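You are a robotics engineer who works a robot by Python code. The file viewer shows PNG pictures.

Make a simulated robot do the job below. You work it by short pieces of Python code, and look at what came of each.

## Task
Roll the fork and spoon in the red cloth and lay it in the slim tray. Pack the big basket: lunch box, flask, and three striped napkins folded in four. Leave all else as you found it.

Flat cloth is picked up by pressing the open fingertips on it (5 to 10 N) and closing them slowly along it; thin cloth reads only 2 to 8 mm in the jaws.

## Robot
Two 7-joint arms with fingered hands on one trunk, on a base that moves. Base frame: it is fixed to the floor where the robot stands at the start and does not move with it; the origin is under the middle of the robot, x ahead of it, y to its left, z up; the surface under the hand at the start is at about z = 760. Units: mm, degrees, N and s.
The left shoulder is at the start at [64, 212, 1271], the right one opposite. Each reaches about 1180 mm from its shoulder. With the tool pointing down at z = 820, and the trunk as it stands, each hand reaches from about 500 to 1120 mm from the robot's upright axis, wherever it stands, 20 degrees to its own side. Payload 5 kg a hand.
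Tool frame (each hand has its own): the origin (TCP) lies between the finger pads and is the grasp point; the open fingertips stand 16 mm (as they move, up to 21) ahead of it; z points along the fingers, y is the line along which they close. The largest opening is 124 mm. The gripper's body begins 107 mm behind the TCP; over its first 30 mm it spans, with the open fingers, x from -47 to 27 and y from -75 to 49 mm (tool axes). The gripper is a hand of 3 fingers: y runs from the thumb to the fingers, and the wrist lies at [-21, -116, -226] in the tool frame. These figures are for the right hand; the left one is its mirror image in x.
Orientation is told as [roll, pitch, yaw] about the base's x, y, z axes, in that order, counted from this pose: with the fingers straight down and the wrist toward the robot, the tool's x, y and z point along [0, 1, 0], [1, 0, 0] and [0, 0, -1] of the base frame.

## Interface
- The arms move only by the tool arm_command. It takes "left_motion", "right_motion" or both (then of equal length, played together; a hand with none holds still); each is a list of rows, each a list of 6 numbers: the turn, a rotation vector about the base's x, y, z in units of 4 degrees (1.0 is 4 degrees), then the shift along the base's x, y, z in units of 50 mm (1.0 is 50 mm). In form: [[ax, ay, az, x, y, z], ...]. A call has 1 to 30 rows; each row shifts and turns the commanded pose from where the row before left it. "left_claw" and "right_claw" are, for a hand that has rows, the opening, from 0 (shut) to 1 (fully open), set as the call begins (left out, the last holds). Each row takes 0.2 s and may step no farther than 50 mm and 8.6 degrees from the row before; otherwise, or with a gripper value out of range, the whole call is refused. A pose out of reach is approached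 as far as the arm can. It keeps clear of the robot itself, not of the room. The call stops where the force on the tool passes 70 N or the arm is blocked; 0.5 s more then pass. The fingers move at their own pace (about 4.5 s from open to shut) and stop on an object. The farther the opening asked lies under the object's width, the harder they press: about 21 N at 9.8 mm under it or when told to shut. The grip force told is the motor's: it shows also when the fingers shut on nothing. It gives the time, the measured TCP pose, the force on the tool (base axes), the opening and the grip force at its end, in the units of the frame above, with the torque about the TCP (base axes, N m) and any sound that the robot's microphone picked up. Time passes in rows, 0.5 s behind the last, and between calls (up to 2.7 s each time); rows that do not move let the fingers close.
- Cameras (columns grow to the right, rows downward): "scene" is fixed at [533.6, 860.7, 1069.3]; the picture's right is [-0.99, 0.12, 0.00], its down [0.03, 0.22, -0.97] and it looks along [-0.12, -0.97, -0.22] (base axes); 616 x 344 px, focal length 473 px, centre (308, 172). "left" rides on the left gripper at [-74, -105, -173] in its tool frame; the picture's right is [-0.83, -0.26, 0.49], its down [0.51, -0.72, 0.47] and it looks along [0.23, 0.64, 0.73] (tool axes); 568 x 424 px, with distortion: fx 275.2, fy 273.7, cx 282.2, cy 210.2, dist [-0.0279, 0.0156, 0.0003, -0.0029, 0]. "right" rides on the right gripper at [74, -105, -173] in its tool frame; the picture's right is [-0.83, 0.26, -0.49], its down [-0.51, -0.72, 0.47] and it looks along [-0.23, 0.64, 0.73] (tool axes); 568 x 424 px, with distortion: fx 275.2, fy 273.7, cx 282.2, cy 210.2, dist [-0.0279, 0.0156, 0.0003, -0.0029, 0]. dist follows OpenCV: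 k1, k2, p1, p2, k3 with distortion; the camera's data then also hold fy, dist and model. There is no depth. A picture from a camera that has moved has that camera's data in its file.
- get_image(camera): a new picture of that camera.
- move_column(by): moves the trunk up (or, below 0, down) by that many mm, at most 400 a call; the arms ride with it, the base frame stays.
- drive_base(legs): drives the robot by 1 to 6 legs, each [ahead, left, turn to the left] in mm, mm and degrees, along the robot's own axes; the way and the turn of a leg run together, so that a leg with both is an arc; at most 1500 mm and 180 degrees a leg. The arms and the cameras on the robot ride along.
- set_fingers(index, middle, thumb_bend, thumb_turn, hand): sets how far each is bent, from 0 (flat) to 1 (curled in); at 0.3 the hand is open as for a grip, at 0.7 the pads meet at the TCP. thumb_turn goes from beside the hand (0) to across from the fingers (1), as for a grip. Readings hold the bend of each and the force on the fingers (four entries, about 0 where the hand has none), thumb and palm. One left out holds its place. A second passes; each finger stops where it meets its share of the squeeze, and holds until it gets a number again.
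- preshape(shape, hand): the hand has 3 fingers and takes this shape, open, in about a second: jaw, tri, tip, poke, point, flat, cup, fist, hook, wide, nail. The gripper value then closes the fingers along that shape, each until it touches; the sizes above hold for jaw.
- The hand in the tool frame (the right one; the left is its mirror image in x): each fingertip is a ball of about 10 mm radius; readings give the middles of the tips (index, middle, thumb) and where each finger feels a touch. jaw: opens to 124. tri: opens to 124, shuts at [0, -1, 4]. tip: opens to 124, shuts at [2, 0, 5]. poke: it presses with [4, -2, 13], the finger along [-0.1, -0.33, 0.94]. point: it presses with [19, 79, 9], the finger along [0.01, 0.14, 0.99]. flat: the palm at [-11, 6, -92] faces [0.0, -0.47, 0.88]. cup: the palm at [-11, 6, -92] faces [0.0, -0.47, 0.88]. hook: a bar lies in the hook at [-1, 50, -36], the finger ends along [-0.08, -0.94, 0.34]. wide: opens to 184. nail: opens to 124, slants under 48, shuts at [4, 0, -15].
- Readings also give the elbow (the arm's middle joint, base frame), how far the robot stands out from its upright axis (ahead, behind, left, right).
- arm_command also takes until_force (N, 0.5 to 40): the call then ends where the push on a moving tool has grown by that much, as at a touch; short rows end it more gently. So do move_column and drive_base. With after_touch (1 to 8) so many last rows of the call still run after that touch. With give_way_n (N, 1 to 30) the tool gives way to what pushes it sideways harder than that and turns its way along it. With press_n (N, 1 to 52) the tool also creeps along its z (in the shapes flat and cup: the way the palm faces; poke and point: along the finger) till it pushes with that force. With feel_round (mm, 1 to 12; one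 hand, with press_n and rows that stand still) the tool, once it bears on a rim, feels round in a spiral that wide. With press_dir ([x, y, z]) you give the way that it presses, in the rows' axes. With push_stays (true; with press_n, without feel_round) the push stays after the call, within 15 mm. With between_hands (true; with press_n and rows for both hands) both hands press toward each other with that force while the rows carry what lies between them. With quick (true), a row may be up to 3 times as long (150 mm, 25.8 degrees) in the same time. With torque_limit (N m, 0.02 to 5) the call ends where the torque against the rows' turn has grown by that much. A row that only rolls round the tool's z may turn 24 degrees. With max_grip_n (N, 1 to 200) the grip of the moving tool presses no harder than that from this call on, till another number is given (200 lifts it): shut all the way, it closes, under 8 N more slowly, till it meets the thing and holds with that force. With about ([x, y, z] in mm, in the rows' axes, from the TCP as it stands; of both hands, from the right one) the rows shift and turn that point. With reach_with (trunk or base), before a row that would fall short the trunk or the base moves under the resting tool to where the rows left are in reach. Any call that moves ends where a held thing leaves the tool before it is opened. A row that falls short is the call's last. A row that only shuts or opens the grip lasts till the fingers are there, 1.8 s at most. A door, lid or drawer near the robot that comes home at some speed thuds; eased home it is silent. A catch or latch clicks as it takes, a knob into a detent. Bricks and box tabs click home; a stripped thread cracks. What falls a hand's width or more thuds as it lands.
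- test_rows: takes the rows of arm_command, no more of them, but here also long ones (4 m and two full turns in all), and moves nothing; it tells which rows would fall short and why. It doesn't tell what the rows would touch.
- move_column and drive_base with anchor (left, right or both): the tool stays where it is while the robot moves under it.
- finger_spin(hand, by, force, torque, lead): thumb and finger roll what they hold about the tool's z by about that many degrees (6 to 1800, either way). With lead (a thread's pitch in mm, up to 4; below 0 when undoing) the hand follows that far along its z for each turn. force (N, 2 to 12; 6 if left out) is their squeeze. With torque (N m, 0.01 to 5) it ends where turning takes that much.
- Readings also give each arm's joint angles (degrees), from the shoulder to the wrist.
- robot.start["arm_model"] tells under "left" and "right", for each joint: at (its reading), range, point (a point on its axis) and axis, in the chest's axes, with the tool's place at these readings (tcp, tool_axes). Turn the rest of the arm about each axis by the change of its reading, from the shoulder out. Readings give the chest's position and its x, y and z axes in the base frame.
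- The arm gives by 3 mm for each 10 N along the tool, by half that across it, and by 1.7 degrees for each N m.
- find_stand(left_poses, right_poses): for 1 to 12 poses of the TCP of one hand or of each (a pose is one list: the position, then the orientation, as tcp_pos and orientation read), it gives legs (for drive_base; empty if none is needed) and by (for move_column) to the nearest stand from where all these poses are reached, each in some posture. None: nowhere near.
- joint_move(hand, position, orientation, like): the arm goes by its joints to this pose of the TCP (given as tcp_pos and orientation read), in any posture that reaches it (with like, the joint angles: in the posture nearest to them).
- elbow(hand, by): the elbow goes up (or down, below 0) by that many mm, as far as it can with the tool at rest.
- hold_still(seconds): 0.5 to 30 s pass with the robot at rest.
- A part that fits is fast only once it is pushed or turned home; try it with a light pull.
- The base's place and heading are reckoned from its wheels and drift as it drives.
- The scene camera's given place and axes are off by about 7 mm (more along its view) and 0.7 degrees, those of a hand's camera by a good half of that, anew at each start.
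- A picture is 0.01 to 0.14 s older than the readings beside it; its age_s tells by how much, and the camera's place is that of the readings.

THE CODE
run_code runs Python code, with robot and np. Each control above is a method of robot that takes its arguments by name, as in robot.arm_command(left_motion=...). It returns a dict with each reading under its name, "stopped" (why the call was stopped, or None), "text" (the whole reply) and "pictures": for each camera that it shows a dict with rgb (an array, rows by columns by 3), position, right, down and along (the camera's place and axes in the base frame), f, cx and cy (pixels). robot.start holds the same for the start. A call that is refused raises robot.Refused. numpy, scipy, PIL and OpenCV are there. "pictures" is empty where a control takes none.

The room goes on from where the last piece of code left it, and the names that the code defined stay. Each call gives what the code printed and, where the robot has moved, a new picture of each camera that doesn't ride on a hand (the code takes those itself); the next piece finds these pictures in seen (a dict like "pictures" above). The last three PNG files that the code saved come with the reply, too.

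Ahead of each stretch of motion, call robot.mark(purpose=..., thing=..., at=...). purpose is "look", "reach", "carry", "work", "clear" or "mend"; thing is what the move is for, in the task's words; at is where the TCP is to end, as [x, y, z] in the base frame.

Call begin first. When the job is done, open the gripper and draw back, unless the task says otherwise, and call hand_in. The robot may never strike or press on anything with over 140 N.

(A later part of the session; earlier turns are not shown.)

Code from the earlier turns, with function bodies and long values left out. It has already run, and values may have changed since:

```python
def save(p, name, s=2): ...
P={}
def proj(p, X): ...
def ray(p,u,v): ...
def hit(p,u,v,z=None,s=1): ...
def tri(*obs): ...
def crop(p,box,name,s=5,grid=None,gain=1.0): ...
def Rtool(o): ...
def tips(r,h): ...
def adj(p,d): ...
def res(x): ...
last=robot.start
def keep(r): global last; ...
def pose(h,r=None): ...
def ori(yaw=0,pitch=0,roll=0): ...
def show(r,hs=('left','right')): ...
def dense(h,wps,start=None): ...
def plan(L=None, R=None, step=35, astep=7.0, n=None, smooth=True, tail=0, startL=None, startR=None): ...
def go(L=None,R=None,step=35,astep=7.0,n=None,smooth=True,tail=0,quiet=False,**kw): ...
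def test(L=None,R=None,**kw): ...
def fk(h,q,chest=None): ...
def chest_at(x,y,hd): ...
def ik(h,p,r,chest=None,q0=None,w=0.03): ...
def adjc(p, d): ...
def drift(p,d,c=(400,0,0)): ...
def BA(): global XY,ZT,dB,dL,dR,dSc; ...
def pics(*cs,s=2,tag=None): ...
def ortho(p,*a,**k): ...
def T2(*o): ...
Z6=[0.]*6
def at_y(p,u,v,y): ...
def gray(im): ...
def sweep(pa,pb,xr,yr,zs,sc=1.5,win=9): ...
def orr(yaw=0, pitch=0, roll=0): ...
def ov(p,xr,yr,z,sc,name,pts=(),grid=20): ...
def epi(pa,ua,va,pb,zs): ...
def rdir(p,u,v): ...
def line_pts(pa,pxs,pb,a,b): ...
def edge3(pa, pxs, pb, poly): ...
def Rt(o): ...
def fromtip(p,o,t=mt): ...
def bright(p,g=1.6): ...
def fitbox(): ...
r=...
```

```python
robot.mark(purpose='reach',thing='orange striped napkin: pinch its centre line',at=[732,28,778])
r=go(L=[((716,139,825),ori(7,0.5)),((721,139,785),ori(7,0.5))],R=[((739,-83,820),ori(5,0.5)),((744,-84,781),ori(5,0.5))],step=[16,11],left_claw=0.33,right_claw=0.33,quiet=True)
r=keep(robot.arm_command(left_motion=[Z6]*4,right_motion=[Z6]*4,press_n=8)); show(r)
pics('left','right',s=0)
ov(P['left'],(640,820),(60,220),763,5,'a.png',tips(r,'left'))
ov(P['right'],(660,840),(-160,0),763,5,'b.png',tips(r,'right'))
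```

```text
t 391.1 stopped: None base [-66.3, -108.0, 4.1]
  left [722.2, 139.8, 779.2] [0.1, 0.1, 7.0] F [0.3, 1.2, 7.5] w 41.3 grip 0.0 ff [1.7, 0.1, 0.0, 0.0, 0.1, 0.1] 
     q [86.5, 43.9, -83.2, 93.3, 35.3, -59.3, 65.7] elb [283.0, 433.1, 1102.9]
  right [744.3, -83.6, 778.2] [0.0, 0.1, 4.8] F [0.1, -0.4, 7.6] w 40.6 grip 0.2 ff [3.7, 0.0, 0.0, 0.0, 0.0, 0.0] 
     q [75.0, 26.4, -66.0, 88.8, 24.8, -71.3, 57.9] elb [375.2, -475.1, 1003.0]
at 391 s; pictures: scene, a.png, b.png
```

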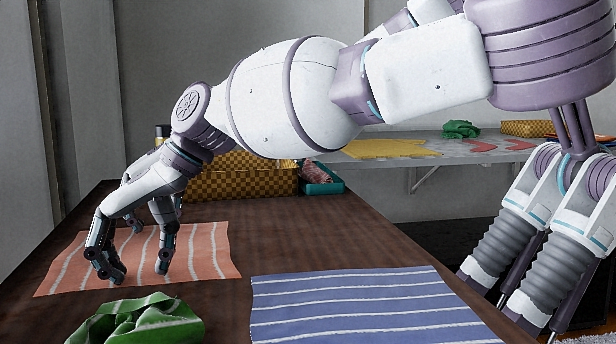

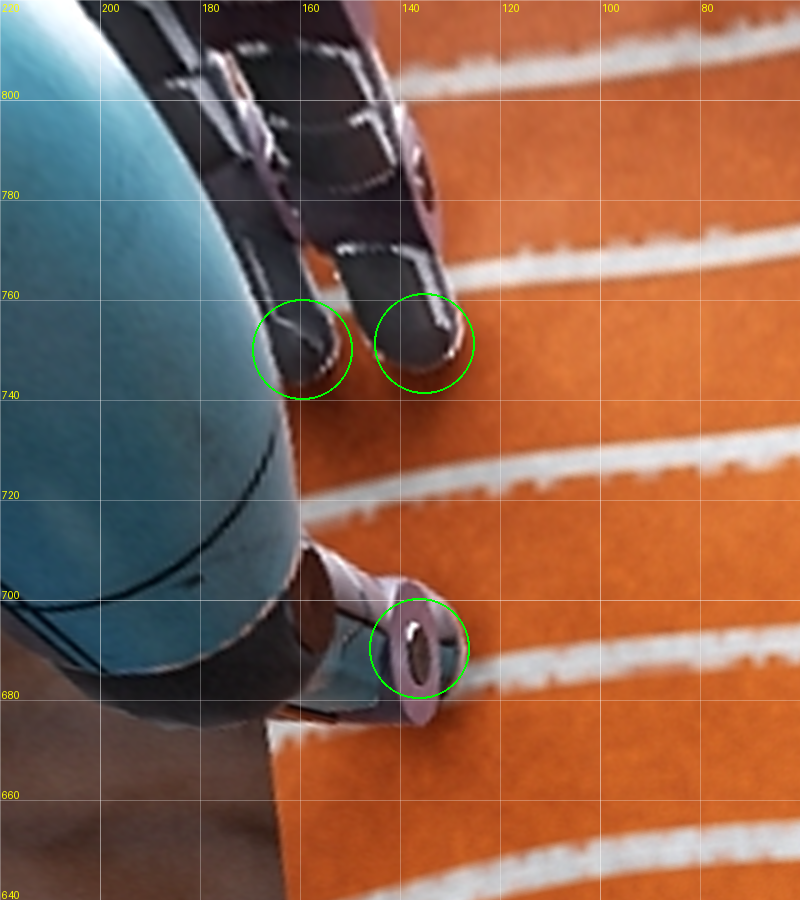

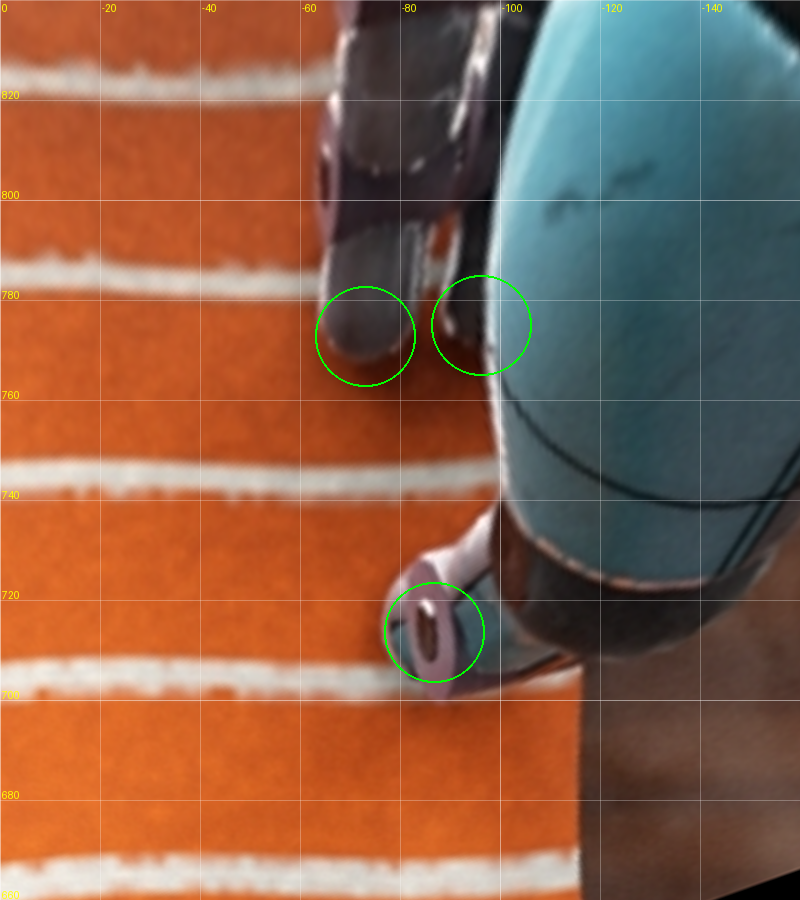

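```python
robot.mark(purpose='work',thing='orange striped napkin: first fold',at=[732,28,815])
r=keep(robot.arm_command(left_motion=[Z6]*9,right_motion=[Z6]*9,press_n=8,left_claw=0,right_claw=0)); show(r)
pl,pr=pose('left')[0],pose('right')[0]
r=go(L=[((pl[0],pl[1],818),ori(7,0))],R=[((pr[0],pr[1],817),ori(5,0))],step=12)
pics('left','right',s=2)
```

```text
t 395.5 stopped: None base [-66.3, -108.0, 4.1]
  left [721.5, 139.9, 779.8] [0.0, 0.5, 7.0] F [-1.2, 0.3, 7.9] w 0.0 grip 20.9 ff [0.0, 0.0, 0.0, 0.1, 0.5, 0.0] 
     q [86.6, 43.9, -83.1, 93.3, 35.9, -59.4, 65.3] elb [282.9, 432.9, 1103.8]
  right [743.6, -82.2, 777.8] [0.1, 0.5, 4.9] F [1.4, 2.2, 7.6] w 0.0 grip 20.6 ff [0.0, 0.1, 0.1, 0.0, 0.0, 0.0] 
     q [75.1, 26.3, -65.8, 88.6, 25.3, -71.5, 57.7] elb [376.1, -474.2, 1003.2]
t 396.8 stopped: None base [-66.3, -108.0, 4.1]
  left [722.0, 139.6, 812.6] [-0.2, -0.1, 7.0] F [-0.2, 0.0, 0.0] w 0.0 grip 20.8 ff [0.1, 0.0, 0.1, 0.0, 0.1, 0.1] 
     q [87.8, 45.1, -81.6, 96.0, 37.0, -61.8, 64.7] elb [281.0, 441.1, 1115.0]
  right [743.9, -84.2, 812.3] [-0.1, 0.2, 4.8] F [0.4, 0.6, -0.5] w 0.0 grip 9.5 ff [0.1, 0.1, 0.0, 0.1, 0.0, 0.0] 
     q [76.4, 26.9, -64.5, 91.4, 26.3, -74.8, 57.1] elb [380.0, -478.8, 1013.3]
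at 397 s; pictures: scene, left.png, right.png
```

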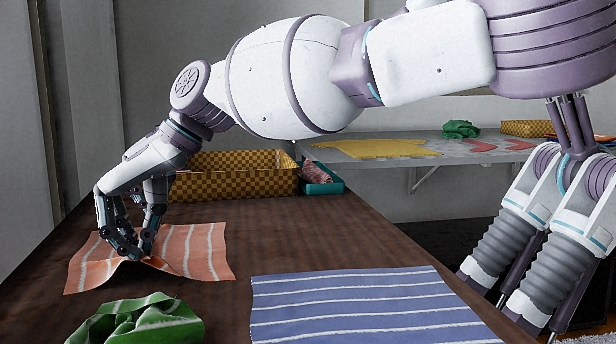

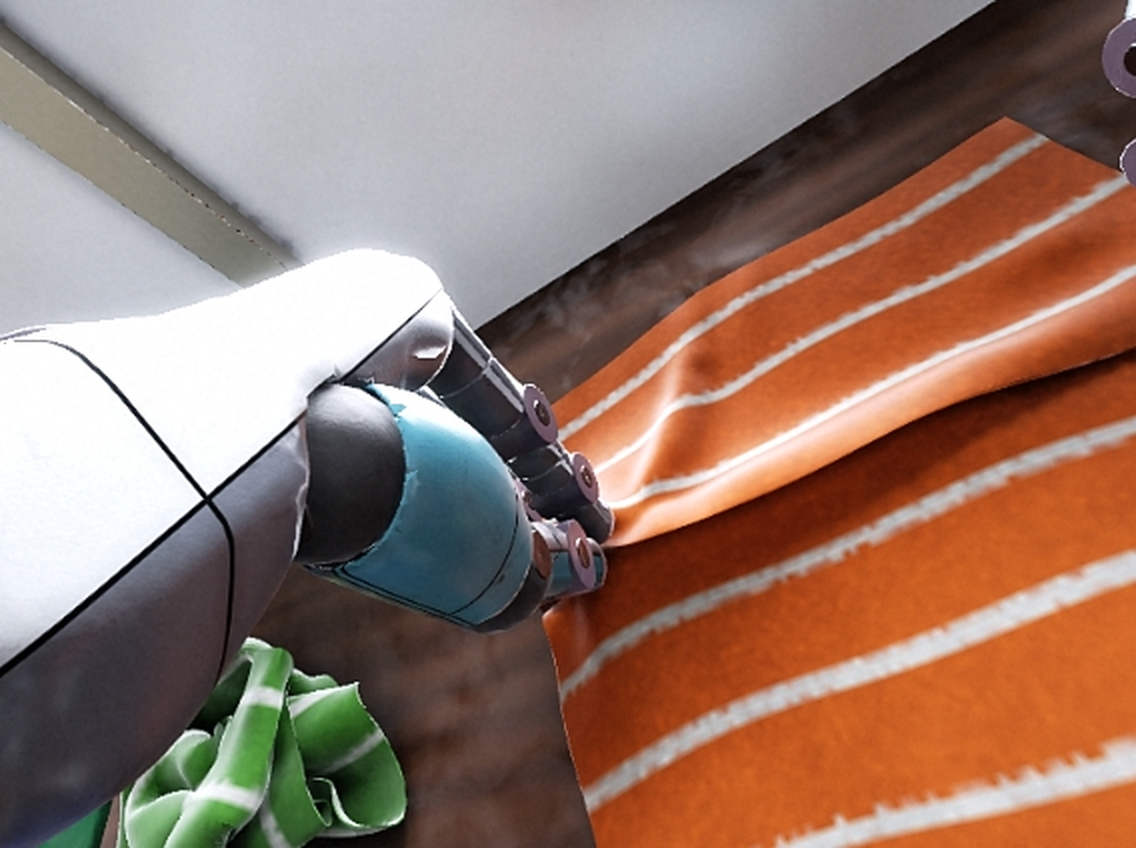

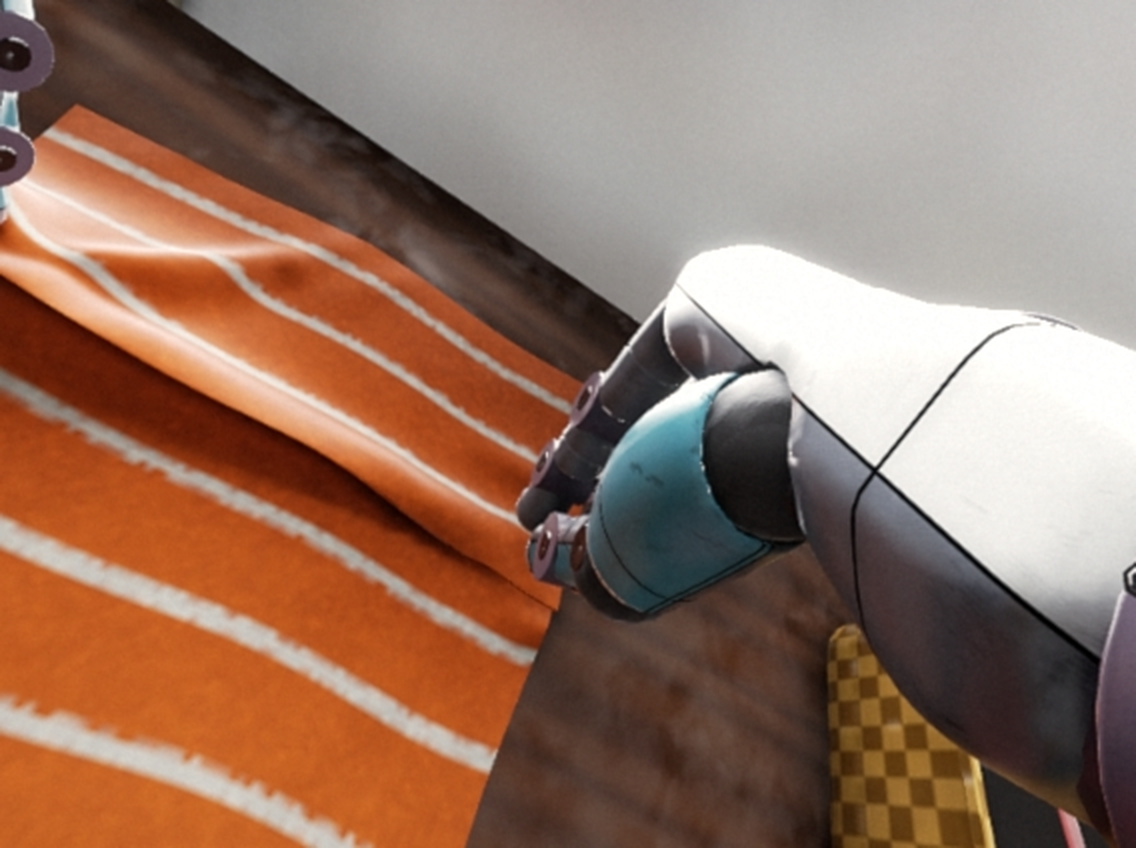

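```python
ov(P['left'],(580,900),(-150,200),765,3,'a.png',tips(last,'left'))
ov(P['right'],(580,900),(-150,200),765,3,'b.png',tips(last,'right'))
pics('scene',s=0); crop(P['scene'],(50,200,250,305),'c.png',6)
```

```text
at 397 s; pictures: a.png, b.png, c.png
```

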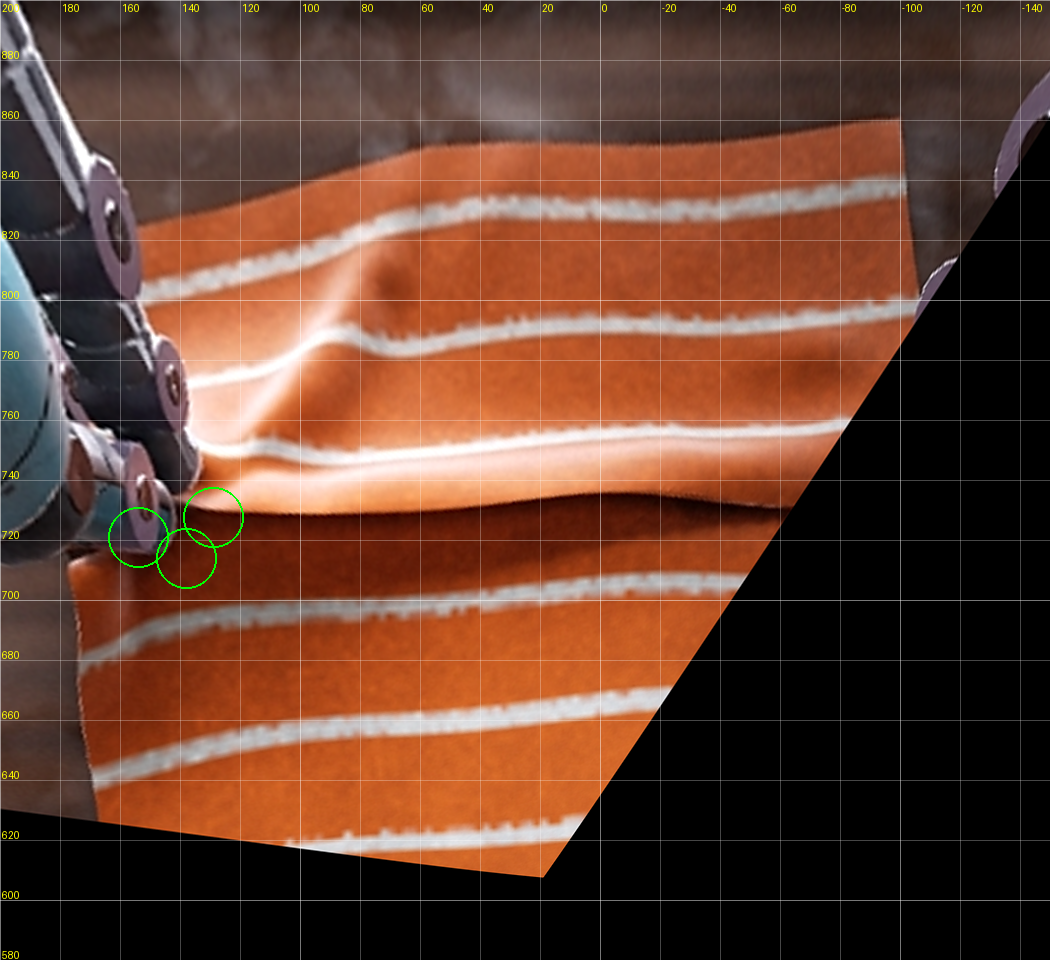

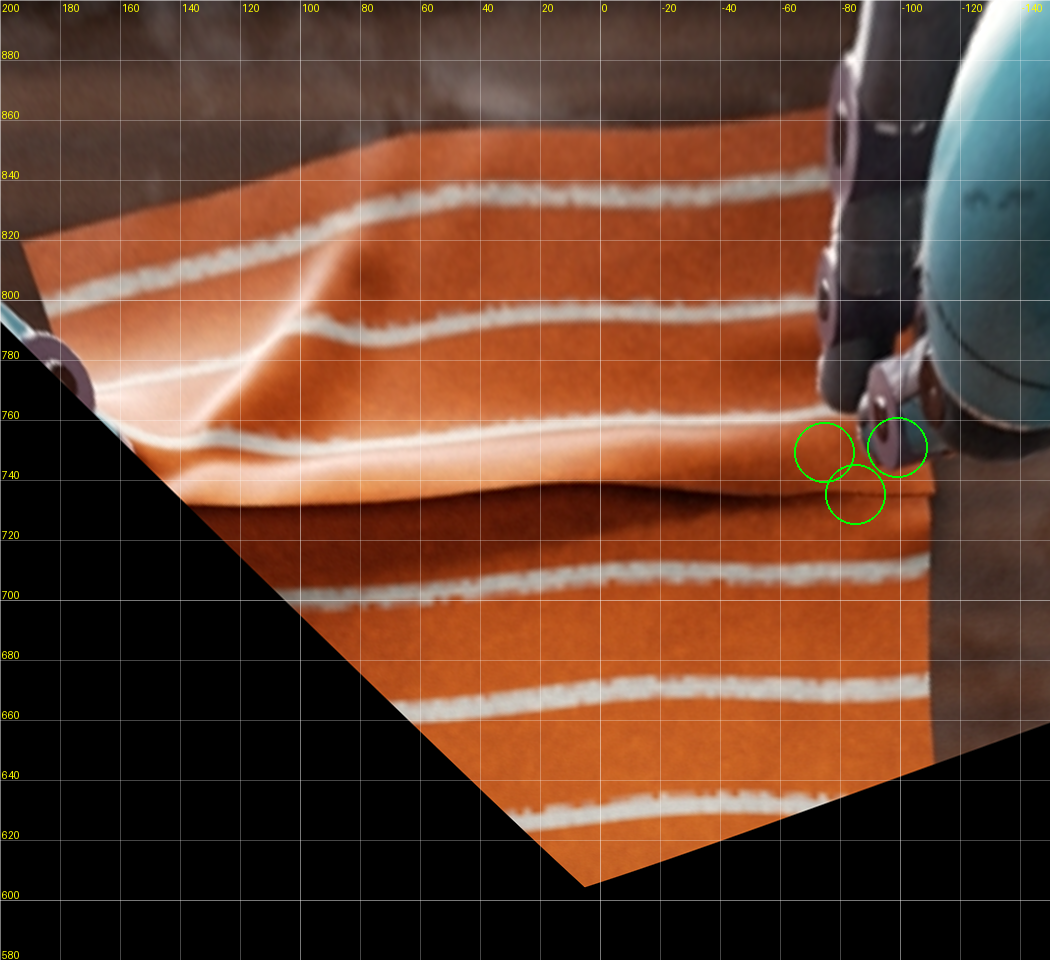

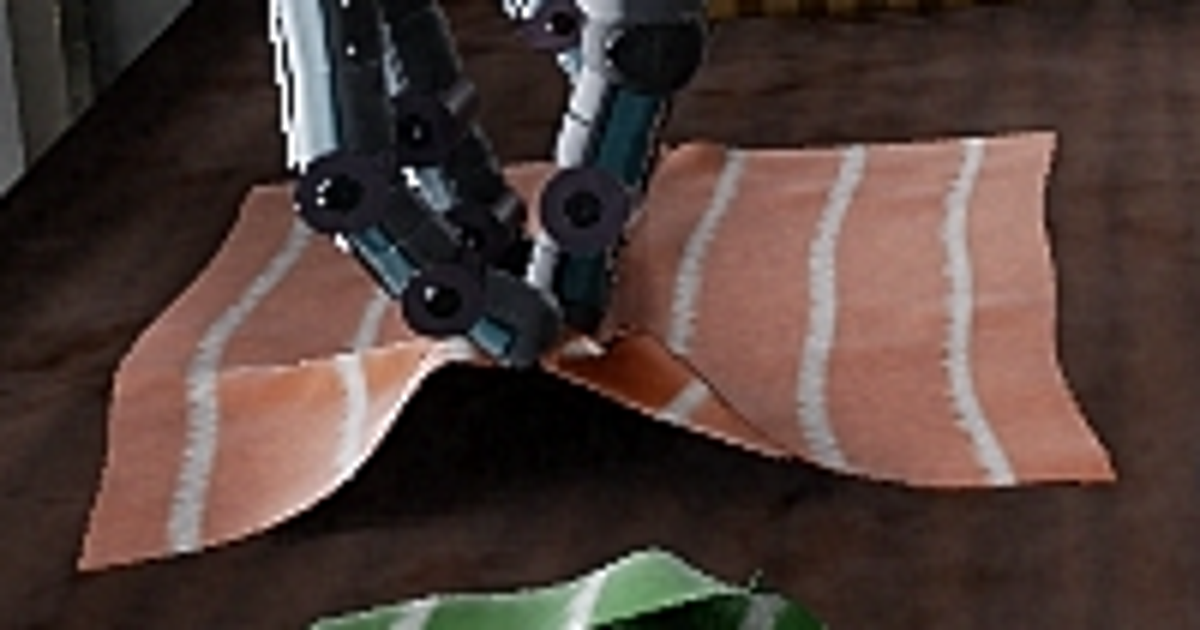

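```python
robot.mark(purpose='mend',thing='orange striped napkin: missed right pinch',at=[738,-78,810])
r=go(L=[((724,136,858),ori(7,0))],R=[((738,-78,812),ori(5,0))],n=5,tail=5,right_claw=0.52)
pics('left','right','scene',s=0)
save(P['right'],'a.png')
ov(P['right'],(620,880),(-150,200),765,3,'b.png',tips(last,'right'))
crop(P['scene'],(50,200,250,305),'c.png',6)
```

```text
t 399.1 stopped: None base [-66.3, -108.0, 4.1]
  left [723.6, 135.9, 858.2] [0.0, 0.2, 7.0] F [0.0, -0.1, -0.1] w 0.0 grip 20.7 ff [0.1, 0.1, 0.1, 0.0, 0.0, 0.0] 
     q [90.7, 45.5, -80.7, 98.1, 40.2, -65.3, 63.4] elb [286.2, 444.1, 1135.0]
  right [738.5, -77.8, 811.3] [-0.1, 0.2, 5.3] F [0.3, 0.4, -0.1] w 64.7 grip 0.1 ff [0.0, 0.0, 0.0, 0.0, 0.0, 0.1] 
     q [75.9, 26.6, -64.7, 91.8, 25.9, -74.9, 57.3] elb [378.8, -477.0, 1011.0]
at 399 s; pictures: scene, a.png, b.png, c.png
```

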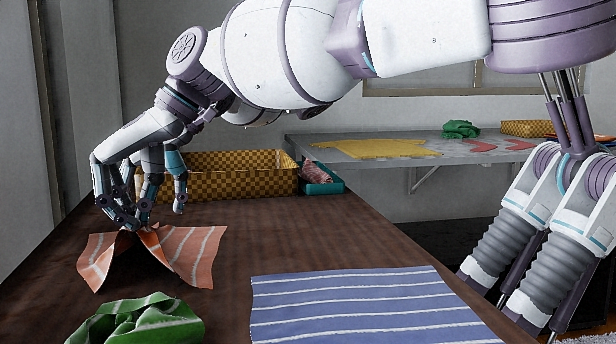

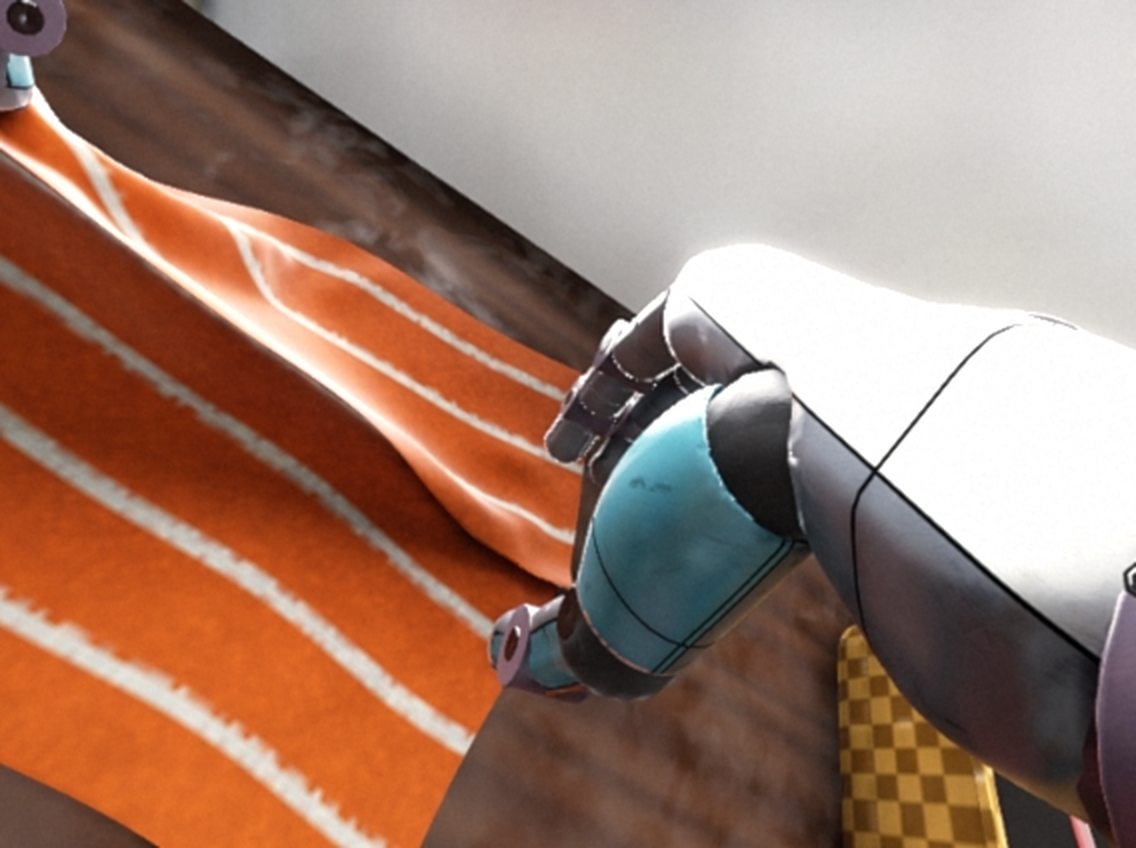

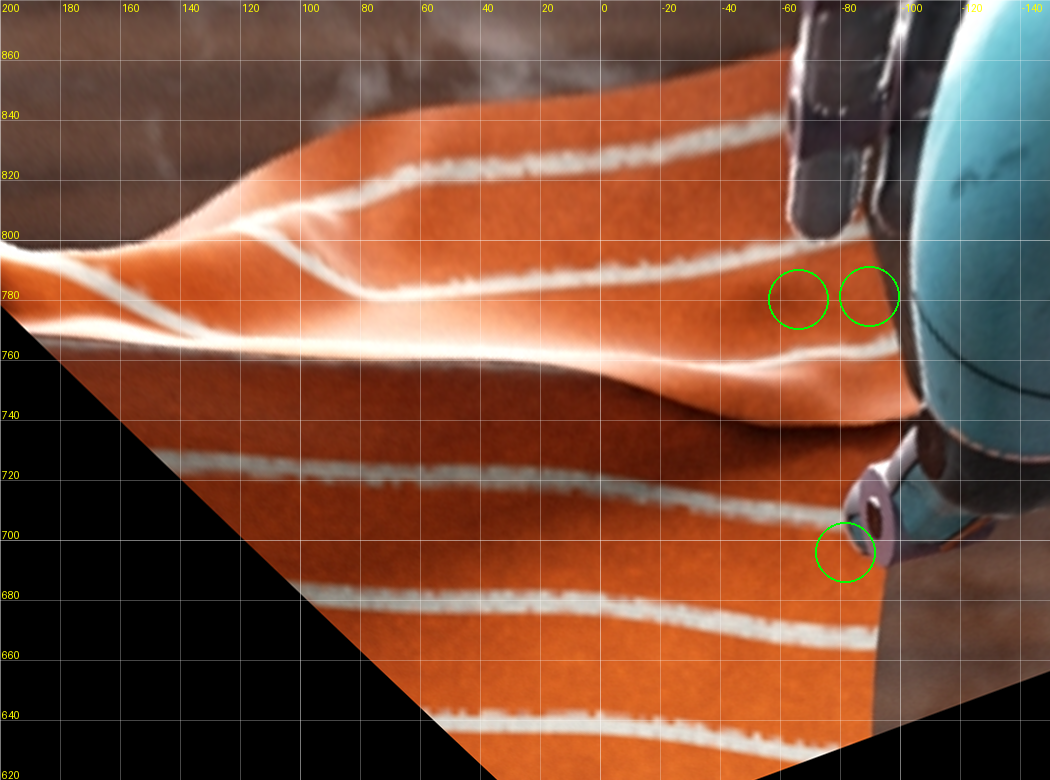

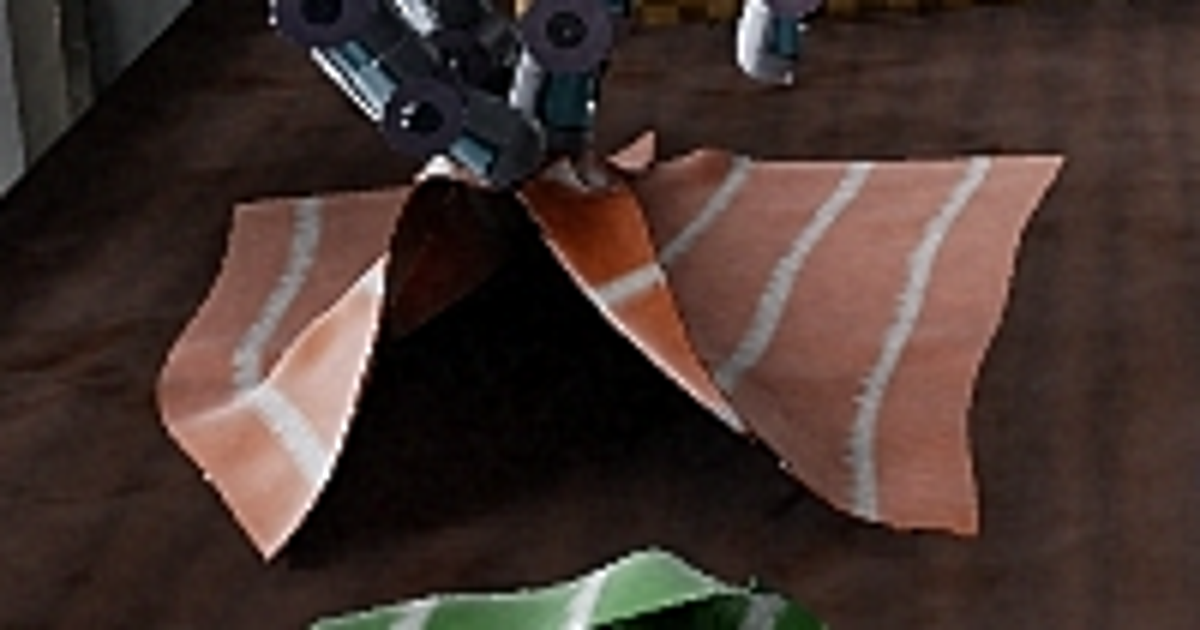

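```python
robot.mark(purpose='mend',thing='orange striped napkin: pinch the ridge again',at=[746,-64,777])
r=go(R=[((734,-64,795),ori(5,-0.3)),((734,-64,779),ori(5,-0.3))],step=[10,8],right_claw=0.42,quiet=True)
r=keep(robot.arm_command(right_motion=[Z6]*2,press_n=6)); show(r,['right'])
r=keep(robot.arm_command(right_motion=[[0,0,0,0.03,0,0]]*8+[Z6]*3,press_n=6,right_claw=0)); show(r,['right'])
pr=pose('right')[0]
r=go(R=[((pr[0]-2,pr[1]-2,825),ori(5,0))],step=12)
pics('left','right','scene',s=0)
save(P['right'],'a.png'); save(P['left'],'b.png')
crop(P['scene'],(50,200,250,305),'c.png',6)
```

```text
t 401.4 stopped: None base [-66.3, -108.0, 4.1]
  right [733.5, -64.2, 777.9] [0.2, -0.8, 4.8] F [0.0, -0.2, 7.3] w 52.5 grip 0.0 ff [0.0, 0.1, 0.1, 0.0, 3.8, 0.0] 
     q [74.3, 25.2, -66.2, 90.0, 22.5, -72.5, 59.7] elb [374.0, -466.1, 995.7]
t 404.1 stopped: None base [-66.3, -108.0, 4.1]
  right [744.9, -62.9, 778.7] [0.3, -0.8, 4.9] F [-1.0, 1.3, 6.7] w 0.0 grip 20.6 ff [0.1, 0.1, 0.1, 0.0, 4.3, 0.1] 
     q [74.8, 24.5, -65.8, 88.2, 23.1, -71.7, 58.6] elb [377.9, -460.0, 998.0]
t 405.4 stopped: None base [-66.3, -108.0, 4.1]
  right [743.2, -65.9, 821.4] [-0.2, 0.2, 4.8] F [0.2, 0.3, -0.5] w 0.0 grip 20.9 ff [0.0, 0.0, 0.1, 0.0, 0.0, 0.0] 
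     q [76.7, 25.0, -64.0, 91.0, 25.7, -76.5, 57.1] elb [385.9, -464.0, 1012.0]
at 405 s; pictures: scene, a.png, b.png, c.png
```

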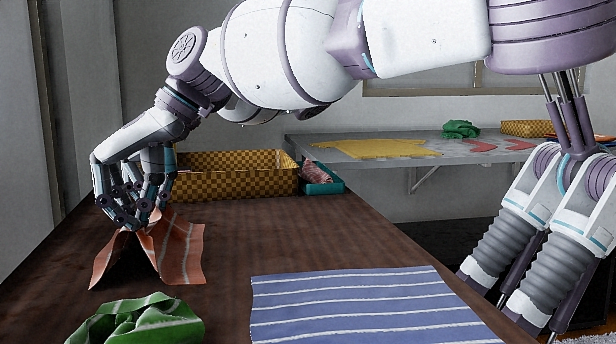

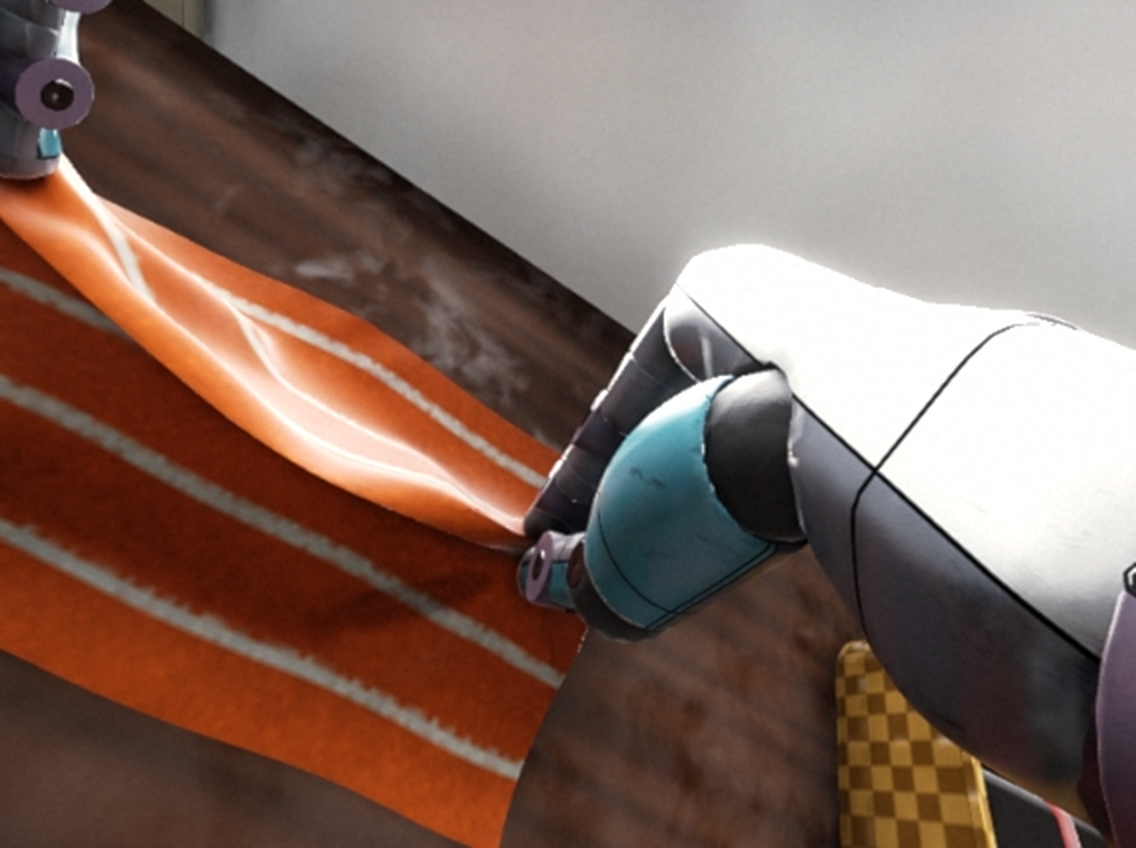

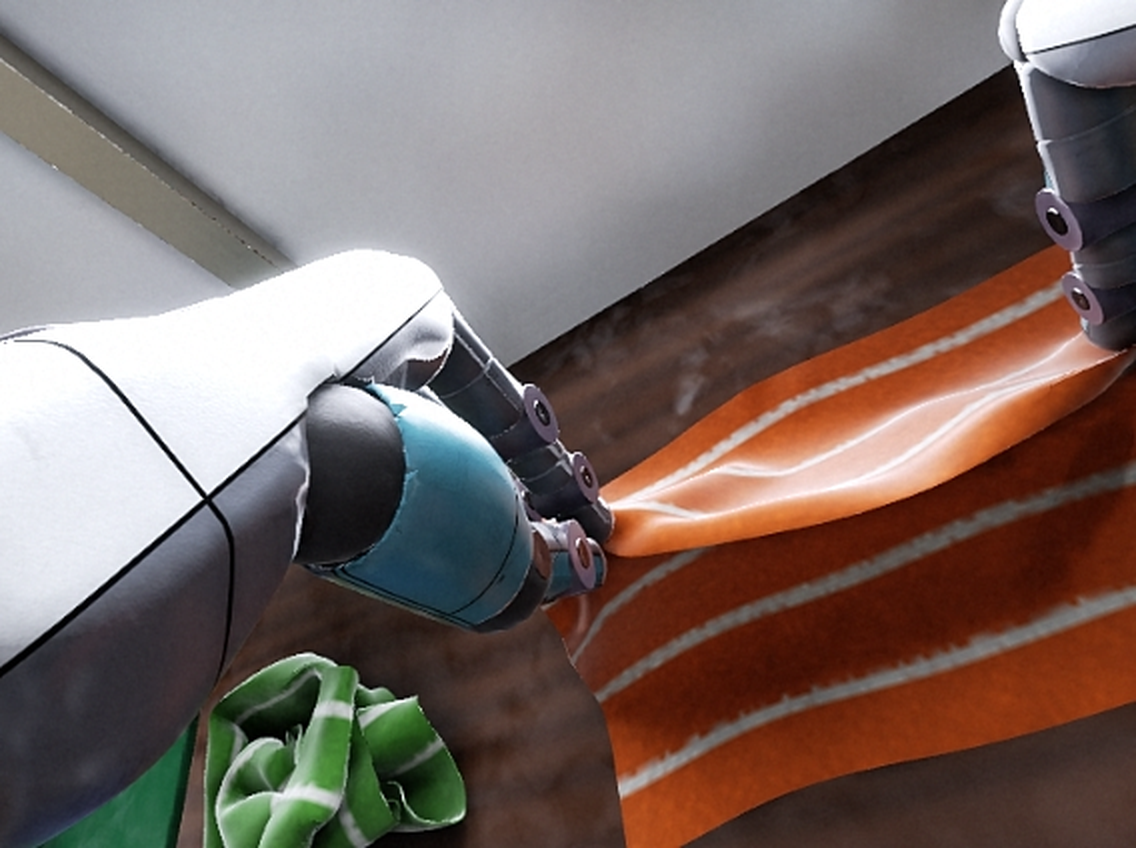

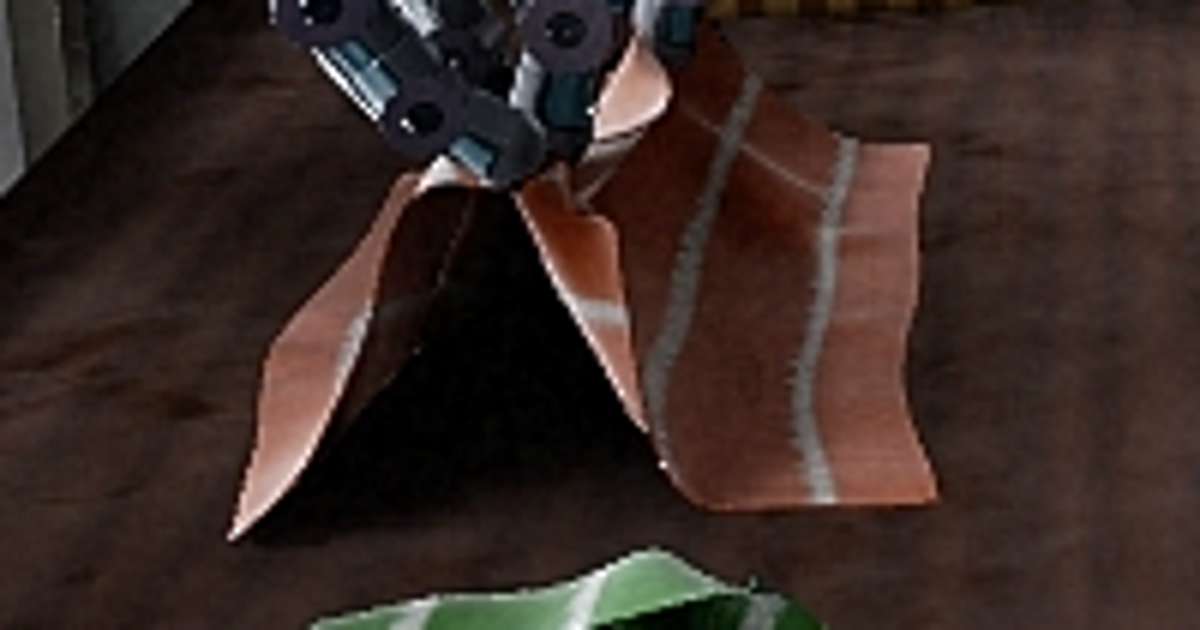

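```python
robot.mark(purpose='work',thing='orange striped napkin: first fold',at=[745,28,945])
r=go(L=[((730,139,905),ori(6,0)),((738,141,952),ori(5,0))],R=[((750,-76,866),ori(5,0)),((758,-80,912),ori(5,0))],step=16)
pics('left','right','scene',s=0)
save(P['right'],'a.png'); save(P['left'],'b.png')
crop(P['scene'],(50,150,250,305),'c.png',6,gain=1.4)
```

```text
t 407.1 stopped: None base [-66.3, -108.0, 4.1]
  left [738.1, 141.4, 951.7] [0.1, 0.0, 5.2] F [-0.1, -0.1, 0.0] w 0.0 grip 12.6 ff [0.1, 0.0, 0.1, 0.1, 0.1, 0.0] 
     q [97.0, 46.5, -77.8, 99.2, 47.8, -69.6, 57.4] elb [294.2, 451.1, 1173.0]
  right [758.2, -80.3, 911.7] [-0.2, 0.1, 5.2] F [-0.2, 0.1, -0.4] w 0.0 grip 21.7 ff [0.0, 0.1, 0.0, 0.0, 0.0, 0.0] 
     q [82.5, 26.6, -61.6, 93.8, 31.8, -81.7, 54.3] elb [407.0, -474.8, 1053.1]
at 407 s; pictures: scene, a.png, b.png, c.png
```

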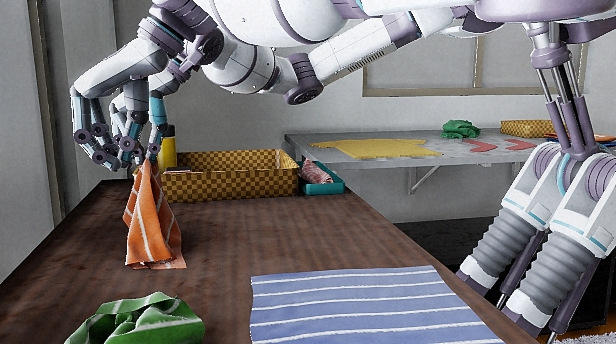

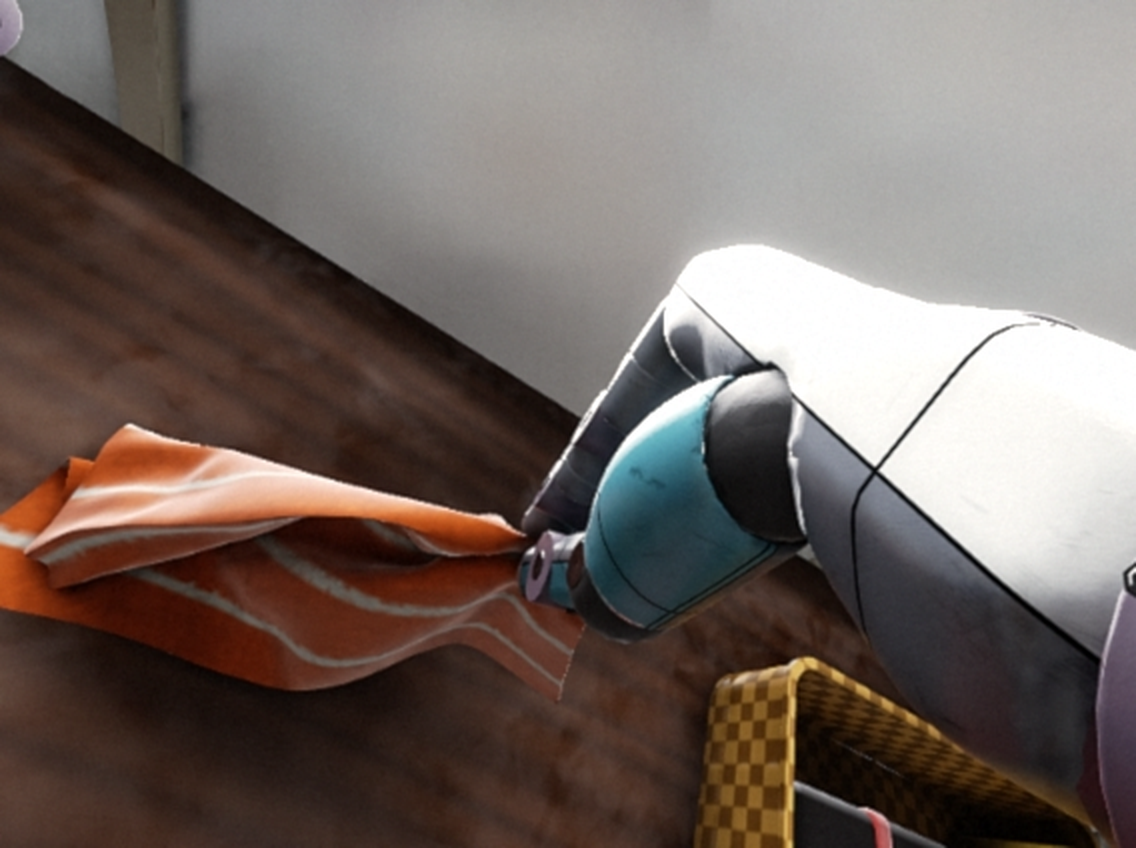

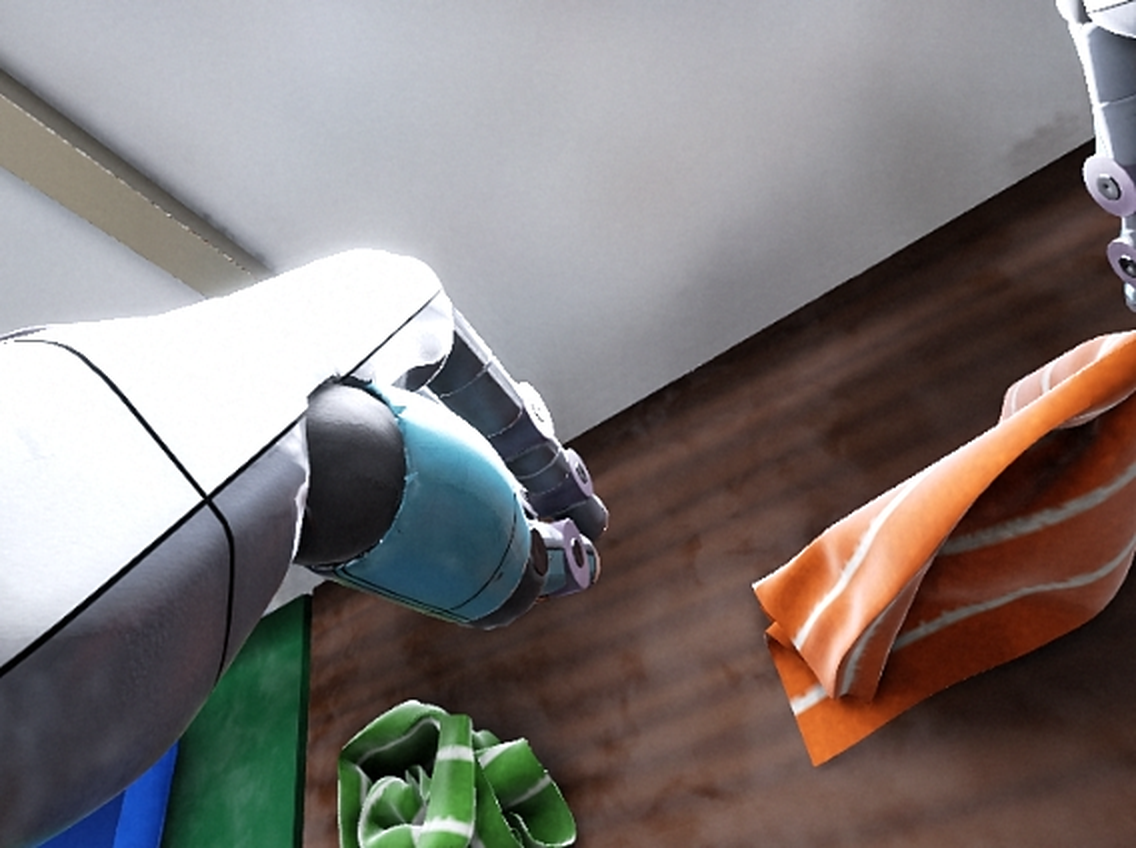

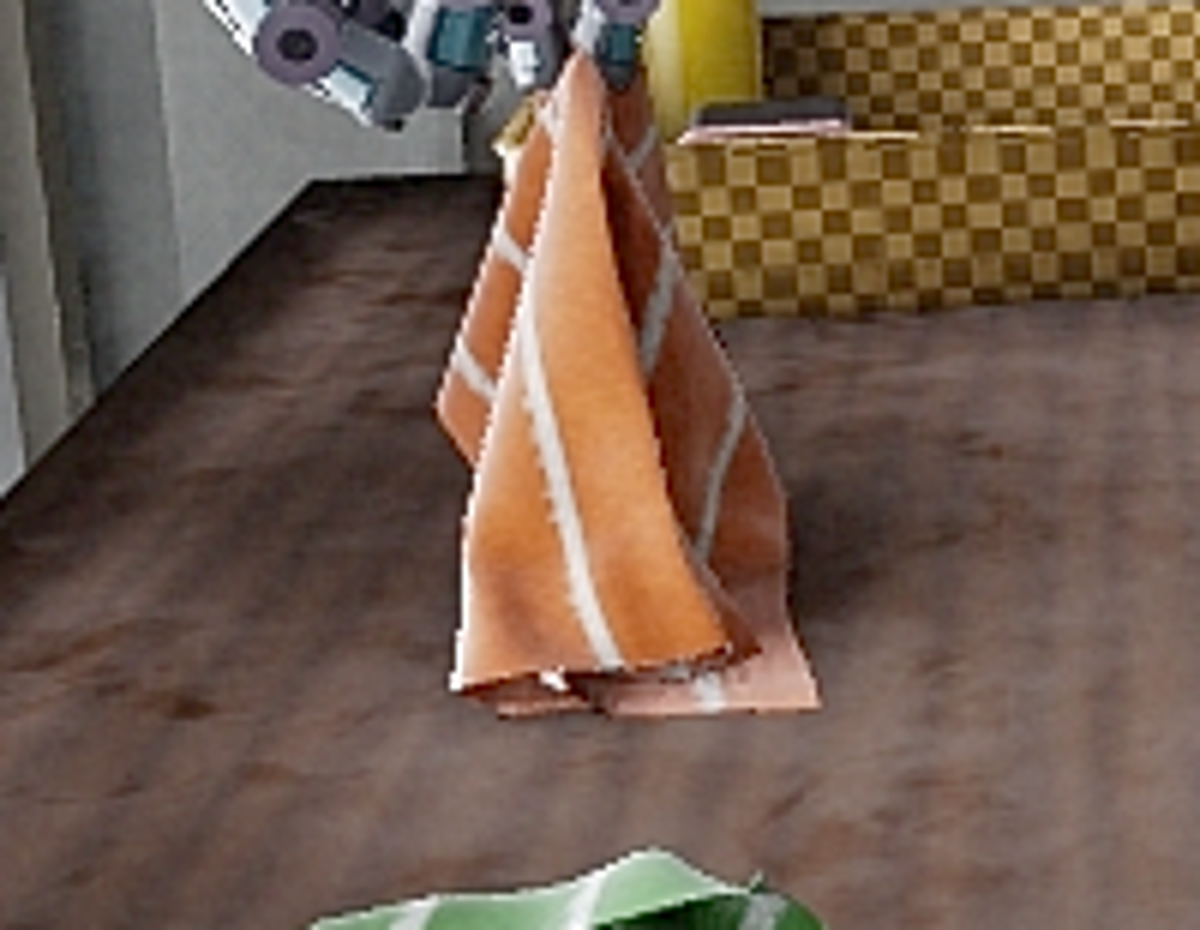

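```python
crop(P['left'],(360,150,568,400),'a.png',5,gain=1.3)
crop(P['right'],(0,190,300,370),'b.png',4,gain=1.4)
crop(P['scene'],(115,215,195,280),'c.png',14,gain=1.5)
```

```text
at 407 s; pictures: a.png, b.png, c.png
```

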